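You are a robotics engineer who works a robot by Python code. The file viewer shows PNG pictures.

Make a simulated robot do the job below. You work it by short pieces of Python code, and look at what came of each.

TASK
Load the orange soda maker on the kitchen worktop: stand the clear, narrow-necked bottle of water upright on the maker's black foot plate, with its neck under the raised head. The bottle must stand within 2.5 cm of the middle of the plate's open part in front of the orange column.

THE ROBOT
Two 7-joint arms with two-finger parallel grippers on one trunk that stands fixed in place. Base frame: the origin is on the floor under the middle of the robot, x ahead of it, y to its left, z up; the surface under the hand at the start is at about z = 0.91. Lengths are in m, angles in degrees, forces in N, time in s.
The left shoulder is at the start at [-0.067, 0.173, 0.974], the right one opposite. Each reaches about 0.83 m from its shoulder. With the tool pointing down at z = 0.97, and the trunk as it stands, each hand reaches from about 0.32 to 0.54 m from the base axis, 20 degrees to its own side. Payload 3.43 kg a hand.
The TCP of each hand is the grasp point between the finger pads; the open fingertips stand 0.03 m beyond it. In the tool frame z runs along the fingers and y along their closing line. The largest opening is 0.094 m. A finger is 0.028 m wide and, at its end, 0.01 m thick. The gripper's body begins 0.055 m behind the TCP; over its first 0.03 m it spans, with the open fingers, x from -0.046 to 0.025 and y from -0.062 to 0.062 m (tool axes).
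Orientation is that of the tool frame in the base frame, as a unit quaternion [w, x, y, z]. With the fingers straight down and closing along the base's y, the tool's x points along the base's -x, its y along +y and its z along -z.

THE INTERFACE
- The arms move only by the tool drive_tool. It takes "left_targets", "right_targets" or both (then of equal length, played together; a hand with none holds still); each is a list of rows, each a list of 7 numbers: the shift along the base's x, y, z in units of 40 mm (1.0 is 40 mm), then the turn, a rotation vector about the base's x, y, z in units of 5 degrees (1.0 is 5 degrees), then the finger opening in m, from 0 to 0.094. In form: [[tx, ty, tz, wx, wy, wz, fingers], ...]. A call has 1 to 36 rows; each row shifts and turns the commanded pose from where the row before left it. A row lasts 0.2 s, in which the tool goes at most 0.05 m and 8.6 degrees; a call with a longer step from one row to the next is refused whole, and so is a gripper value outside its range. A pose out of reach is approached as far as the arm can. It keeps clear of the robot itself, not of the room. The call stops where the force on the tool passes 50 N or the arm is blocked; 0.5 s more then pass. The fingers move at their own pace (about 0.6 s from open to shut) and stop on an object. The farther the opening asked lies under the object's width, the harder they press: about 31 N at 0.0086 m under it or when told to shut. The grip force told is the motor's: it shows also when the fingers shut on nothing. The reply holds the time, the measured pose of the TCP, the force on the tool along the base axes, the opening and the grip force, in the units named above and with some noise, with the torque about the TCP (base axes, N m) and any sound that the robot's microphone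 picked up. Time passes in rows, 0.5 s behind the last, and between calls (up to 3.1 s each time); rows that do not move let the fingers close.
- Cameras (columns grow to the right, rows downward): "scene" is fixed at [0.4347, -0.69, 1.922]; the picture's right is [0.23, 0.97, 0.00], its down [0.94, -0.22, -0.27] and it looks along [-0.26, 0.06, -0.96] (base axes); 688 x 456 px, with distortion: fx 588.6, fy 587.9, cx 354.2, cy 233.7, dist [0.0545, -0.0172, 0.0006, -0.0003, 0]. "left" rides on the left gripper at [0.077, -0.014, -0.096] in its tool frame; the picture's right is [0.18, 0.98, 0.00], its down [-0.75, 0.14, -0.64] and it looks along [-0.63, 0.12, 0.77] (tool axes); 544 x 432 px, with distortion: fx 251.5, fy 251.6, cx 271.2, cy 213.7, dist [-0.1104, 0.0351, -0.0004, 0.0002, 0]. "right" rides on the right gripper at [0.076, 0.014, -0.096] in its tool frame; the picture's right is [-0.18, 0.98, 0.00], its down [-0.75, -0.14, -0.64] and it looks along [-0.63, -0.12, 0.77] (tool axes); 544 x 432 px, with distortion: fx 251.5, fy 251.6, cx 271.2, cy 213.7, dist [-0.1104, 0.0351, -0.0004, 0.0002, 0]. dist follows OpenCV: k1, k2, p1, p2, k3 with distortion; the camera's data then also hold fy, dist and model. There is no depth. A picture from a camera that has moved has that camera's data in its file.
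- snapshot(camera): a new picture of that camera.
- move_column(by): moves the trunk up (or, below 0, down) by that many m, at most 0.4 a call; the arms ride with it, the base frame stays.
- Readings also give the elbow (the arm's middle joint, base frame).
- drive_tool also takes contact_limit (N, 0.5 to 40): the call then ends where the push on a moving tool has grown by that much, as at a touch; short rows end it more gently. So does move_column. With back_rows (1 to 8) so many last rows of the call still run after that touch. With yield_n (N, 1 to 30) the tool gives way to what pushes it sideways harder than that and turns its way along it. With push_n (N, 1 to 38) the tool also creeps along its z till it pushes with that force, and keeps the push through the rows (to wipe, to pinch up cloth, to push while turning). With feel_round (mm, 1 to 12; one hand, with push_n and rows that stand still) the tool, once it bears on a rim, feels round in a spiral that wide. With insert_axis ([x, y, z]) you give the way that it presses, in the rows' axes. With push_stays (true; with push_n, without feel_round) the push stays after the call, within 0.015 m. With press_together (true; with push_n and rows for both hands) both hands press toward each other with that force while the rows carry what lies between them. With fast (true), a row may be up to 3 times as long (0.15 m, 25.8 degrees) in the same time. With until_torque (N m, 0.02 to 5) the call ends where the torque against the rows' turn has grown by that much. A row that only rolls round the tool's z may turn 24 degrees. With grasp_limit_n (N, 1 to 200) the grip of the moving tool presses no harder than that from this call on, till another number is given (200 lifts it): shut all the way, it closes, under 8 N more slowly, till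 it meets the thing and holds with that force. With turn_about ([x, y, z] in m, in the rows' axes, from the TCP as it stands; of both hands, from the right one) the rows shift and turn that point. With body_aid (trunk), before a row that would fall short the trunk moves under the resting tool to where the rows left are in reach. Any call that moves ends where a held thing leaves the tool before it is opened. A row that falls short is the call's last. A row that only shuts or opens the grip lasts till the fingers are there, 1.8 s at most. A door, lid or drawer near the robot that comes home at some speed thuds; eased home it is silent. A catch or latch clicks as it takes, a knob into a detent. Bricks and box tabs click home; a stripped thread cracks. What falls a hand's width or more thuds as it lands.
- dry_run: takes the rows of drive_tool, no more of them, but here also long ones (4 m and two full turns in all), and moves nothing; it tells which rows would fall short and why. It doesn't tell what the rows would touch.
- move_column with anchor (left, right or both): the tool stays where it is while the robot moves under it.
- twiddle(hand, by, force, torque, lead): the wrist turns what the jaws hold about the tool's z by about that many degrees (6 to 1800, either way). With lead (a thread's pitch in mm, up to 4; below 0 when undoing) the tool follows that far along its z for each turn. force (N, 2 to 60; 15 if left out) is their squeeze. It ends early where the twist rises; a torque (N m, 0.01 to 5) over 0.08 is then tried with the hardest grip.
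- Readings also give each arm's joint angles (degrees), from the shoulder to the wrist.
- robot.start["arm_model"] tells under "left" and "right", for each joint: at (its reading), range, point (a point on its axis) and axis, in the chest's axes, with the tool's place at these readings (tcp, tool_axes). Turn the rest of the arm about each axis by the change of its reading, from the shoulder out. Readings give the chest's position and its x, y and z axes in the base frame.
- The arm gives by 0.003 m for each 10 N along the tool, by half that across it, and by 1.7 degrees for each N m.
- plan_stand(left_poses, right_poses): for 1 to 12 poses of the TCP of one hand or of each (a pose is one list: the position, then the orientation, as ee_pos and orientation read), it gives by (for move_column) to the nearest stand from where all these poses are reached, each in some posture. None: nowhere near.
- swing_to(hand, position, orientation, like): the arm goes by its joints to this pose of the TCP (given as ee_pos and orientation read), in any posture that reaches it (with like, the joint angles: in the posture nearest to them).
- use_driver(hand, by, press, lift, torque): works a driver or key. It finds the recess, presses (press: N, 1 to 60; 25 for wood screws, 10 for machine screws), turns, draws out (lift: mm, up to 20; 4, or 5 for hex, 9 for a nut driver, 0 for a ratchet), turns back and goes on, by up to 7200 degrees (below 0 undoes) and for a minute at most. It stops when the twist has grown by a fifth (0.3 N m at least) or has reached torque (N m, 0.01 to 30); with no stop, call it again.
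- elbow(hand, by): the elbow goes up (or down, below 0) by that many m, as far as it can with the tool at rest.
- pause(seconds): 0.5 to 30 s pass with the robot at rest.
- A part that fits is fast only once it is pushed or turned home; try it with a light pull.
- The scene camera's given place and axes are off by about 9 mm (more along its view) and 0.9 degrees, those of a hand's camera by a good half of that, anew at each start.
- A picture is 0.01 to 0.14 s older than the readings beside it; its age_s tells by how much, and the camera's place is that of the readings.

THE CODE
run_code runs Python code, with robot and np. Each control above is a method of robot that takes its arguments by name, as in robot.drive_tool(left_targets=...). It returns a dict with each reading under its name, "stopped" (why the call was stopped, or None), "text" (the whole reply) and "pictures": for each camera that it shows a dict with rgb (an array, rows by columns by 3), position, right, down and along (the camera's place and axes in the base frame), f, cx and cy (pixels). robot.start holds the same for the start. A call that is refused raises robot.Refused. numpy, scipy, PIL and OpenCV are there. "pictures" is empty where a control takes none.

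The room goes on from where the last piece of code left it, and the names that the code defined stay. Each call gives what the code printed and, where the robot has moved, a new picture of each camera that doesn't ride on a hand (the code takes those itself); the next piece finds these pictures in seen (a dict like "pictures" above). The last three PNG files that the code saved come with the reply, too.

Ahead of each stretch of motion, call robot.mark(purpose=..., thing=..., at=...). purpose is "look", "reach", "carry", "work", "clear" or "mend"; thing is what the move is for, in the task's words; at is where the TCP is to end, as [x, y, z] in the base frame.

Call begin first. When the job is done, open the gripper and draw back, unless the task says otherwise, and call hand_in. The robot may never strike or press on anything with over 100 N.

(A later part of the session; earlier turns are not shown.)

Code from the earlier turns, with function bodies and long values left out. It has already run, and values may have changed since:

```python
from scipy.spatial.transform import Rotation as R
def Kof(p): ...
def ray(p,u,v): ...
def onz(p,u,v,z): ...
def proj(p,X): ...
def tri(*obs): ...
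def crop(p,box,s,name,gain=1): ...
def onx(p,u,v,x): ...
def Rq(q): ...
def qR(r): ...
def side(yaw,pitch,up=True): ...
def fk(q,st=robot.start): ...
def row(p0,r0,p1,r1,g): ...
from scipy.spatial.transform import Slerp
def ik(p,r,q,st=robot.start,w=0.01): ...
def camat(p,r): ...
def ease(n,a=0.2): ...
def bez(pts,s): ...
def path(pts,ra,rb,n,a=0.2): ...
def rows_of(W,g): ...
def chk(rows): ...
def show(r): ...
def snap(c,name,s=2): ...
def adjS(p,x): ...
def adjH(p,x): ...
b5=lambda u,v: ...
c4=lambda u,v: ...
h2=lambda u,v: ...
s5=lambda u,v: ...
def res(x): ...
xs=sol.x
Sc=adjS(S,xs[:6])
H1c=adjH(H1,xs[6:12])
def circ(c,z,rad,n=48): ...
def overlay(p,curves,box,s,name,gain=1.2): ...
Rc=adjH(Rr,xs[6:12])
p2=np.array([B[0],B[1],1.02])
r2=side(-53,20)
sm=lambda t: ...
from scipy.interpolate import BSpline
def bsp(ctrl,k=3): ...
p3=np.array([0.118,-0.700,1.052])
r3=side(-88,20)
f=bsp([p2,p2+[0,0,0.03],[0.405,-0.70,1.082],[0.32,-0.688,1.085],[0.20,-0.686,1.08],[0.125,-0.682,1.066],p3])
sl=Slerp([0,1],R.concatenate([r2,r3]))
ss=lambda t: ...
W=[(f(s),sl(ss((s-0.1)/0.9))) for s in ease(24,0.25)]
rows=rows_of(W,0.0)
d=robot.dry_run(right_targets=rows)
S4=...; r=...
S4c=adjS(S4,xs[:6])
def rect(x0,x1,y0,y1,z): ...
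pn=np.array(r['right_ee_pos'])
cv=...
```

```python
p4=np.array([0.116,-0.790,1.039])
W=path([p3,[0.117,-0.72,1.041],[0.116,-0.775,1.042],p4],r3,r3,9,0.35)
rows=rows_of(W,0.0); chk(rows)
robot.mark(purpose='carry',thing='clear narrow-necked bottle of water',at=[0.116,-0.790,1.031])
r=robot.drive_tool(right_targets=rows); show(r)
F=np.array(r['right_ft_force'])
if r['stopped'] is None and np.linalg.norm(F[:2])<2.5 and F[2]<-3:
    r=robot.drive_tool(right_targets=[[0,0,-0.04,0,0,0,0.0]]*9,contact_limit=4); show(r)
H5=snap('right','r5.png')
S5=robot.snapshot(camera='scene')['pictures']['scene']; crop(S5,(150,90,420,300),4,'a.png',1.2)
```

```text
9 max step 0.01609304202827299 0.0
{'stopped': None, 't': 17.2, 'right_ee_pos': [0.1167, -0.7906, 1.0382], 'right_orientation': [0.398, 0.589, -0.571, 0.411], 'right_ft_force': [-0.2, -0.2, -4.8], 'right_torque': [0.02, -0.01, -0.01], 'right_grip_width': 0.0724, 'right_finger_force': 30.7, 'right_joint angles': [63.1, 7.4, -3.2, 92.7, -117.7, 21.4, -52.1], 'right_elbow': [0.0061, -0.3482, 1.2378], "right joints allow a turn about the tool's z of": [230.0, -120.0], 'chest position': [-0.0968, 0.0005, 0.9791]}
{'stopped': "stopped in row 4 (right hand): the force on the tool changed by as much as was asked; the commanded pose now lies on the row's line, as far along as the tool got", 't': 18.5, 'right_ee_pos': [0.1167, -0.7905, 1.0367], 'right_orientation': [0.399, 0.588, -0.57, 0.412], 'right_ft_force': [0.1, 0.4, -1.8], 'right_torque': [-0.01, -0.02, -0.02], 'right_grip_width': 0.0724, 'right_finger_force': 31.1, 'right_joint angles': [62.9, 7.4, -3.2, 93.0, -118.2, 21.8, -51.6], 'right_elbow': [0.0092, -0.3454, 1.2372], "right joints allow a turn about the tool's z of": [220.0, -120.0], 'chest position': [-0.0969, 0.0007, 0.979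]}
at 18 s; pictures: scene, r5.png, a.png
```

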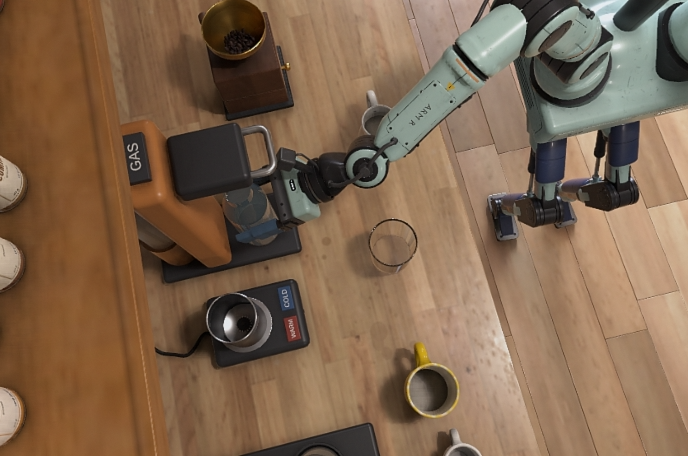

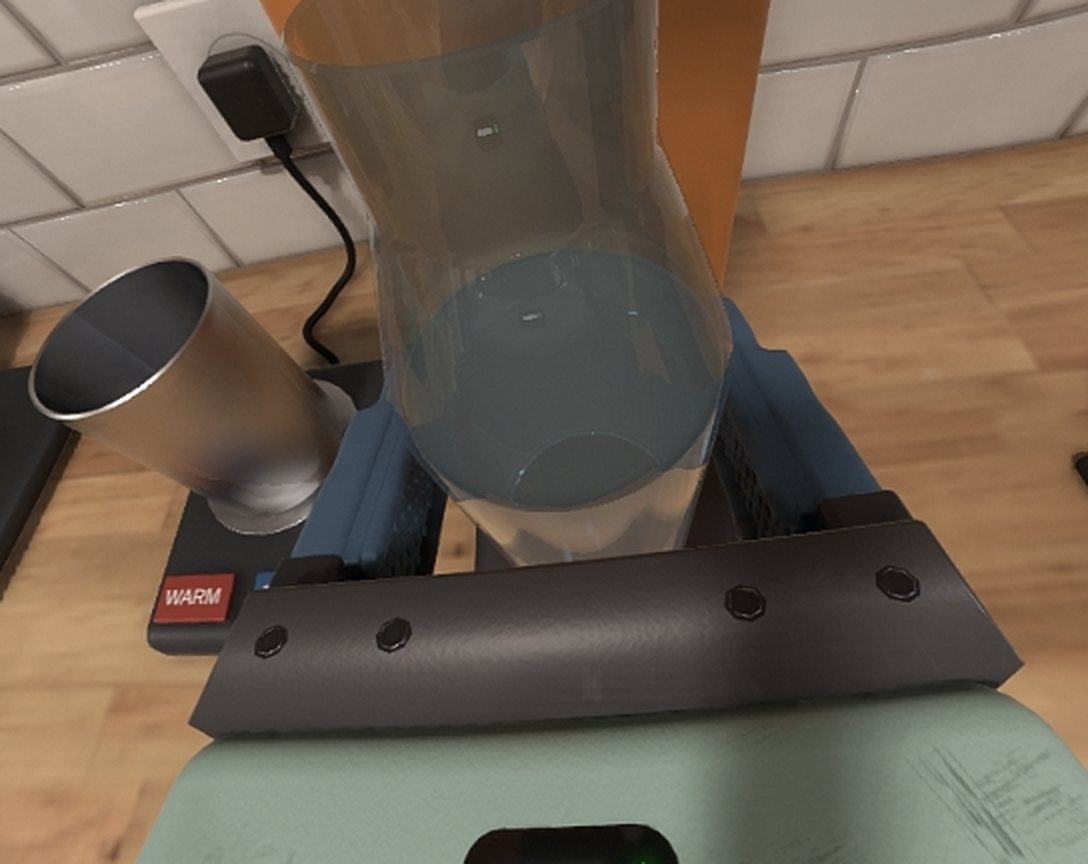

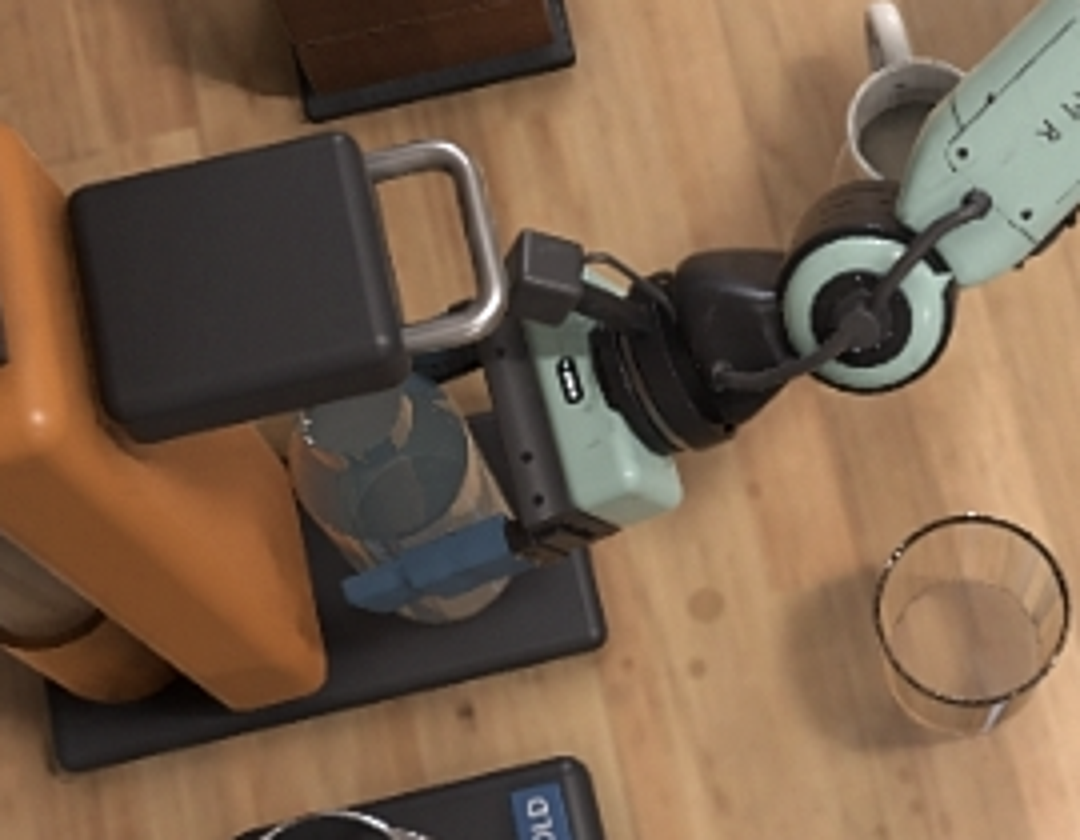

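```python
p5=np.array(r['right_ee_pos']); bk=np.array([-np.cos(np.radians(-88)),-np.sin(np.radians(-88)),0])
p6=p5+bk*0.165+[0,0,0.075]
W=path([p5,p5+bk*0.09+[0,0,0.02],p6],r3,r3,10,0.35); rows=[[0,0,0,0,0,0,0.094]]+rows_of(W,0.094); chk(rows)
d=robot.dry_run(right_targets=rows); print(d['text'])
if 'every row is in reach' in d['text']:
    robot.mark(purpose='clear',thing='clear narrow-necked bottle of water',at=p6.tolist())
    r=robot.drive_tool(right_targets=rows); print(r['text'])
    H6=snap('right','r6.png')
    S6=robot.snapshot(camera='scene')['pictures']['scene']
    cv=[rect(0.057,0.177,-0.726,-0.85,0.928),circ([0.117,-0.788],0.93,0.037),circ([0.117,-0.788],1.128,0.02)]
    overlay(adjS(S6,xs[:6]),cv,(150,100,380,290),5,'a.png')
    overlay(adjH(H6,xs[6:12]),cv,(150,0,400,260),4,'b.png')
```

```text
11 max step 0.024388949893916483 0.0
every row is in reach
t: 22.1
left_ee_pos: [0.2969, -0.0134, 1.2076]
left_orientation: [-0.001, 0.001, 1.0, 0.001]
left_ft_force: [-0.6, 0.2, 0.6]
left_torque: [-0.02, 0.03, -0.01]
left_grip_width: 0.094
left_finger_force: 0.0
left_joint angles: [-58.1, 27.3, -16.5, 45.1, -14.9, 114.6, 35.7]
left_elbow: [0.0845, 0.1298, 1.2577]
right_ee_pos: [0.1115, -0.6256, 1.1111]
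right_orientation: [0.398, 0.589, -0.57, 0.412]
right_ft_force: [-0.2, 0.0, 1.1]
right_torque: [-0.01, -0.04, 0.01]
right_grip_width: 0.0936
right_finger_force: 0.1
right_joint angles: [57.0, -21.9, 4.6, 119.5, -101.3, 33.1, -66.8]
right_elbow: [-0.0592, -0.2093, 1.2958]
right joints allow a turn about the tool's z of: [240.0, -110.0]
trunk travel left (down, up): [-0.252, 0.083]
chest position: [-0.0969, 0.0009, 0.9791]
chest axes: [[0.9868, 0.0, -0.162], [0.0, 1.0, 0.0001], [0.162, -0.0001, 0.9868]]
at 22 s; pictures: scene, r6.png, a.png, b.png
```

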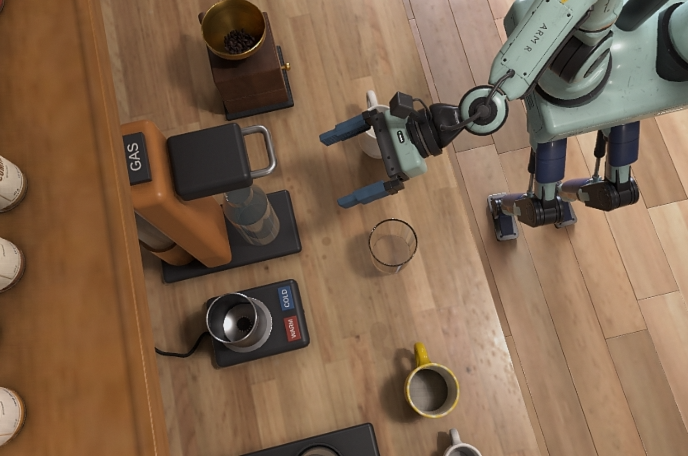

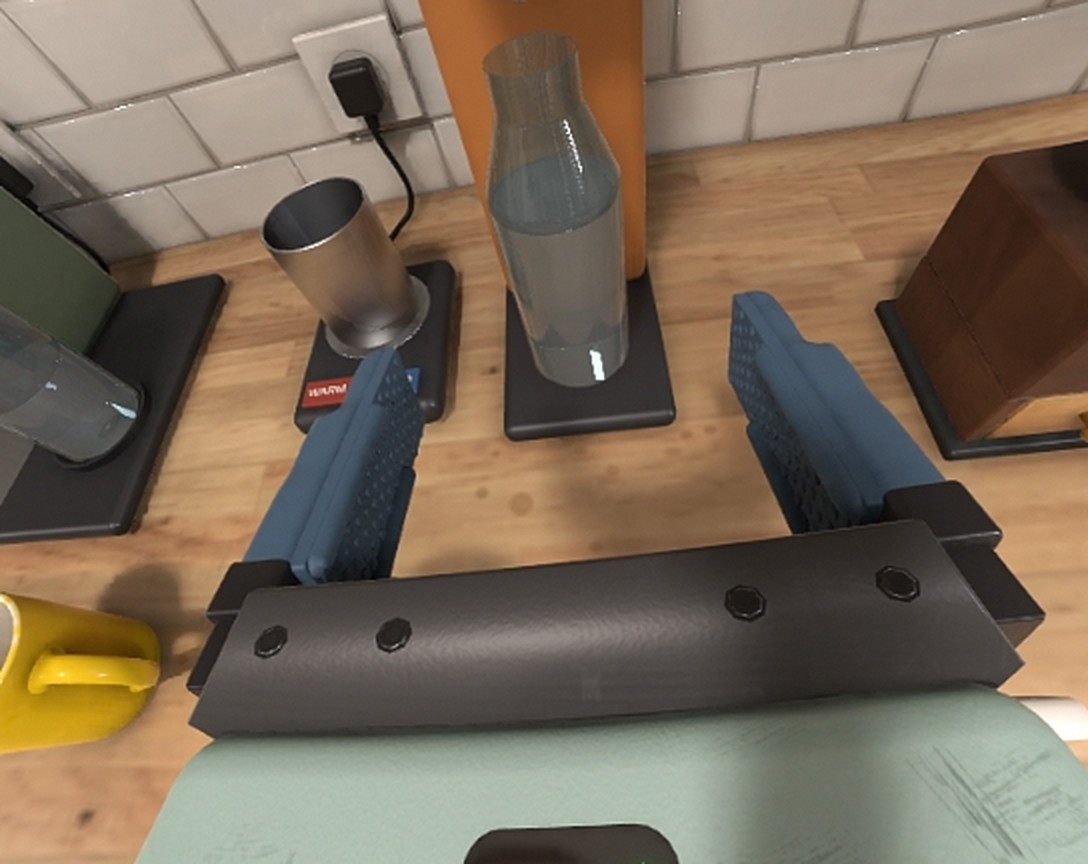

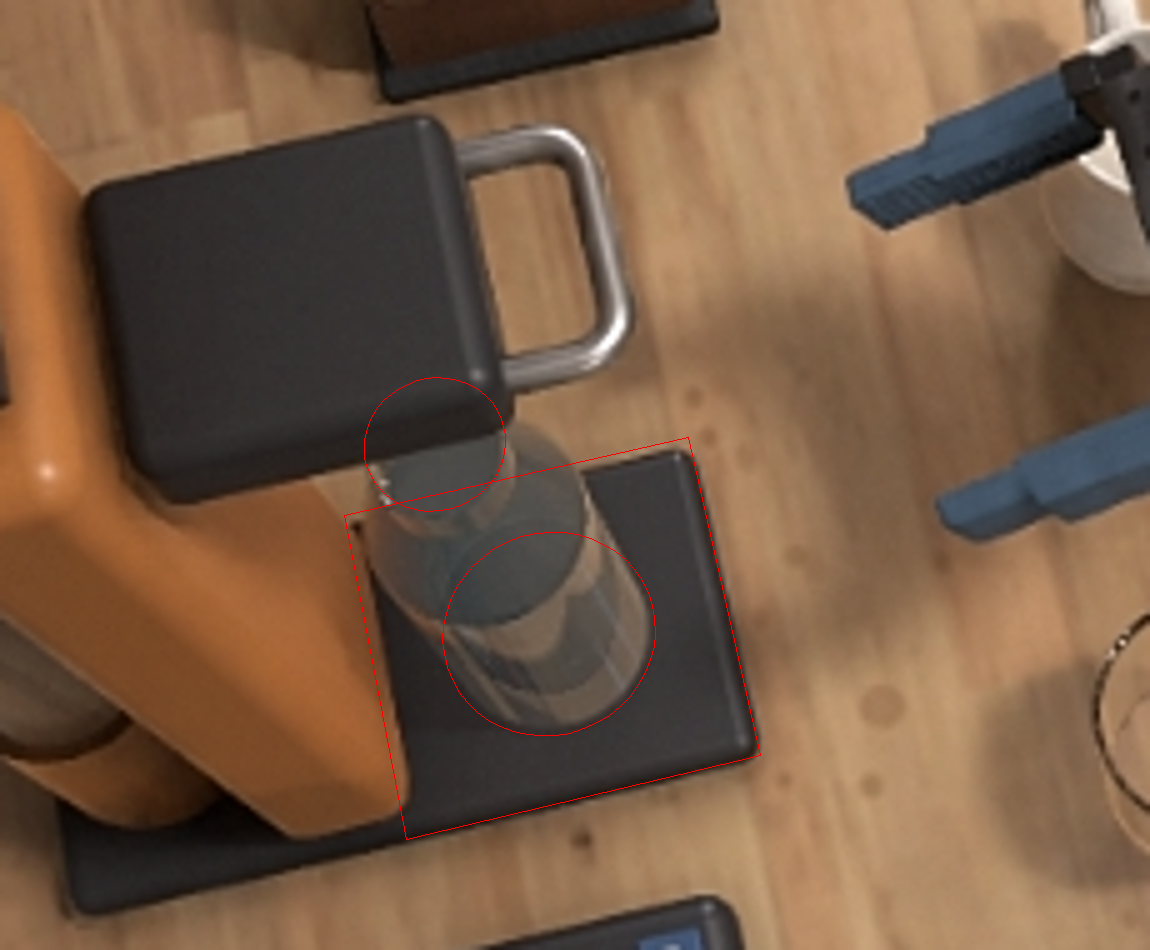

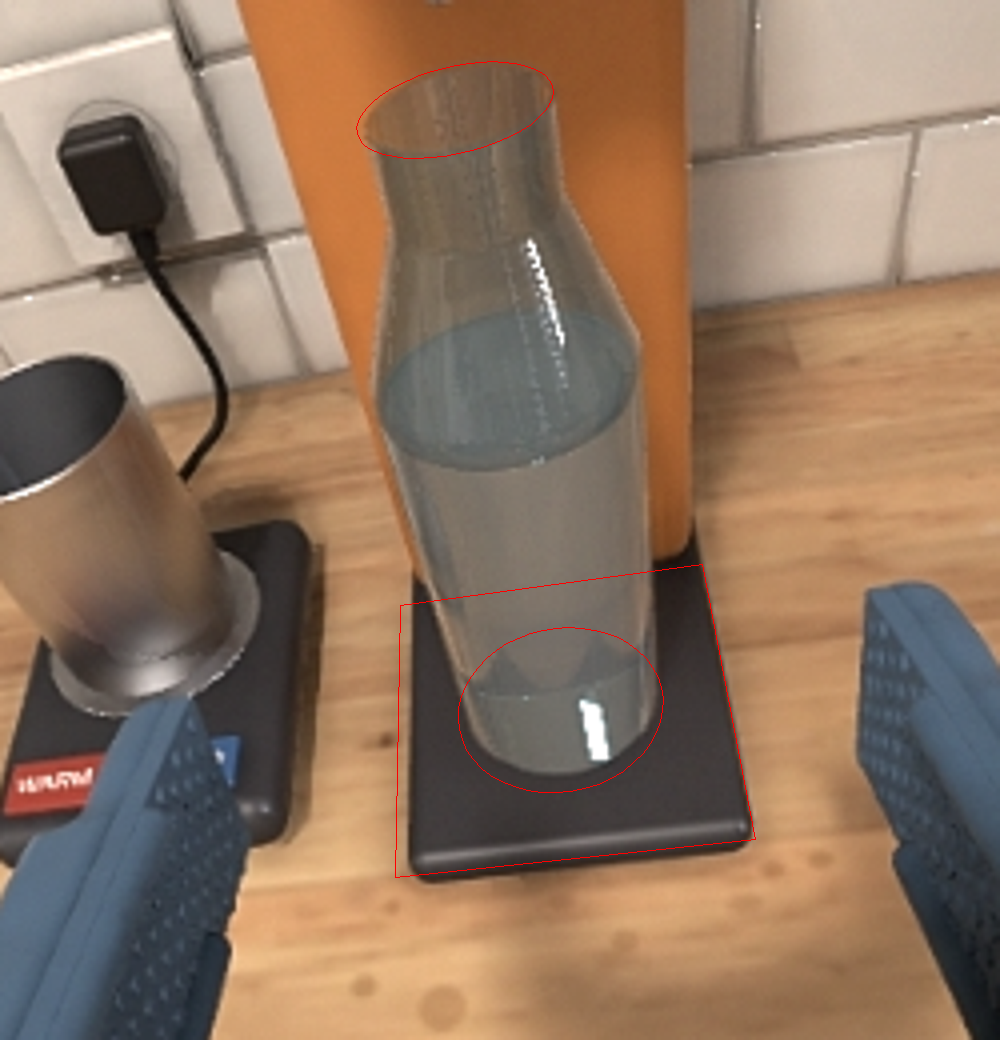

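Request:
hand_in()

```text
Handed in.
```

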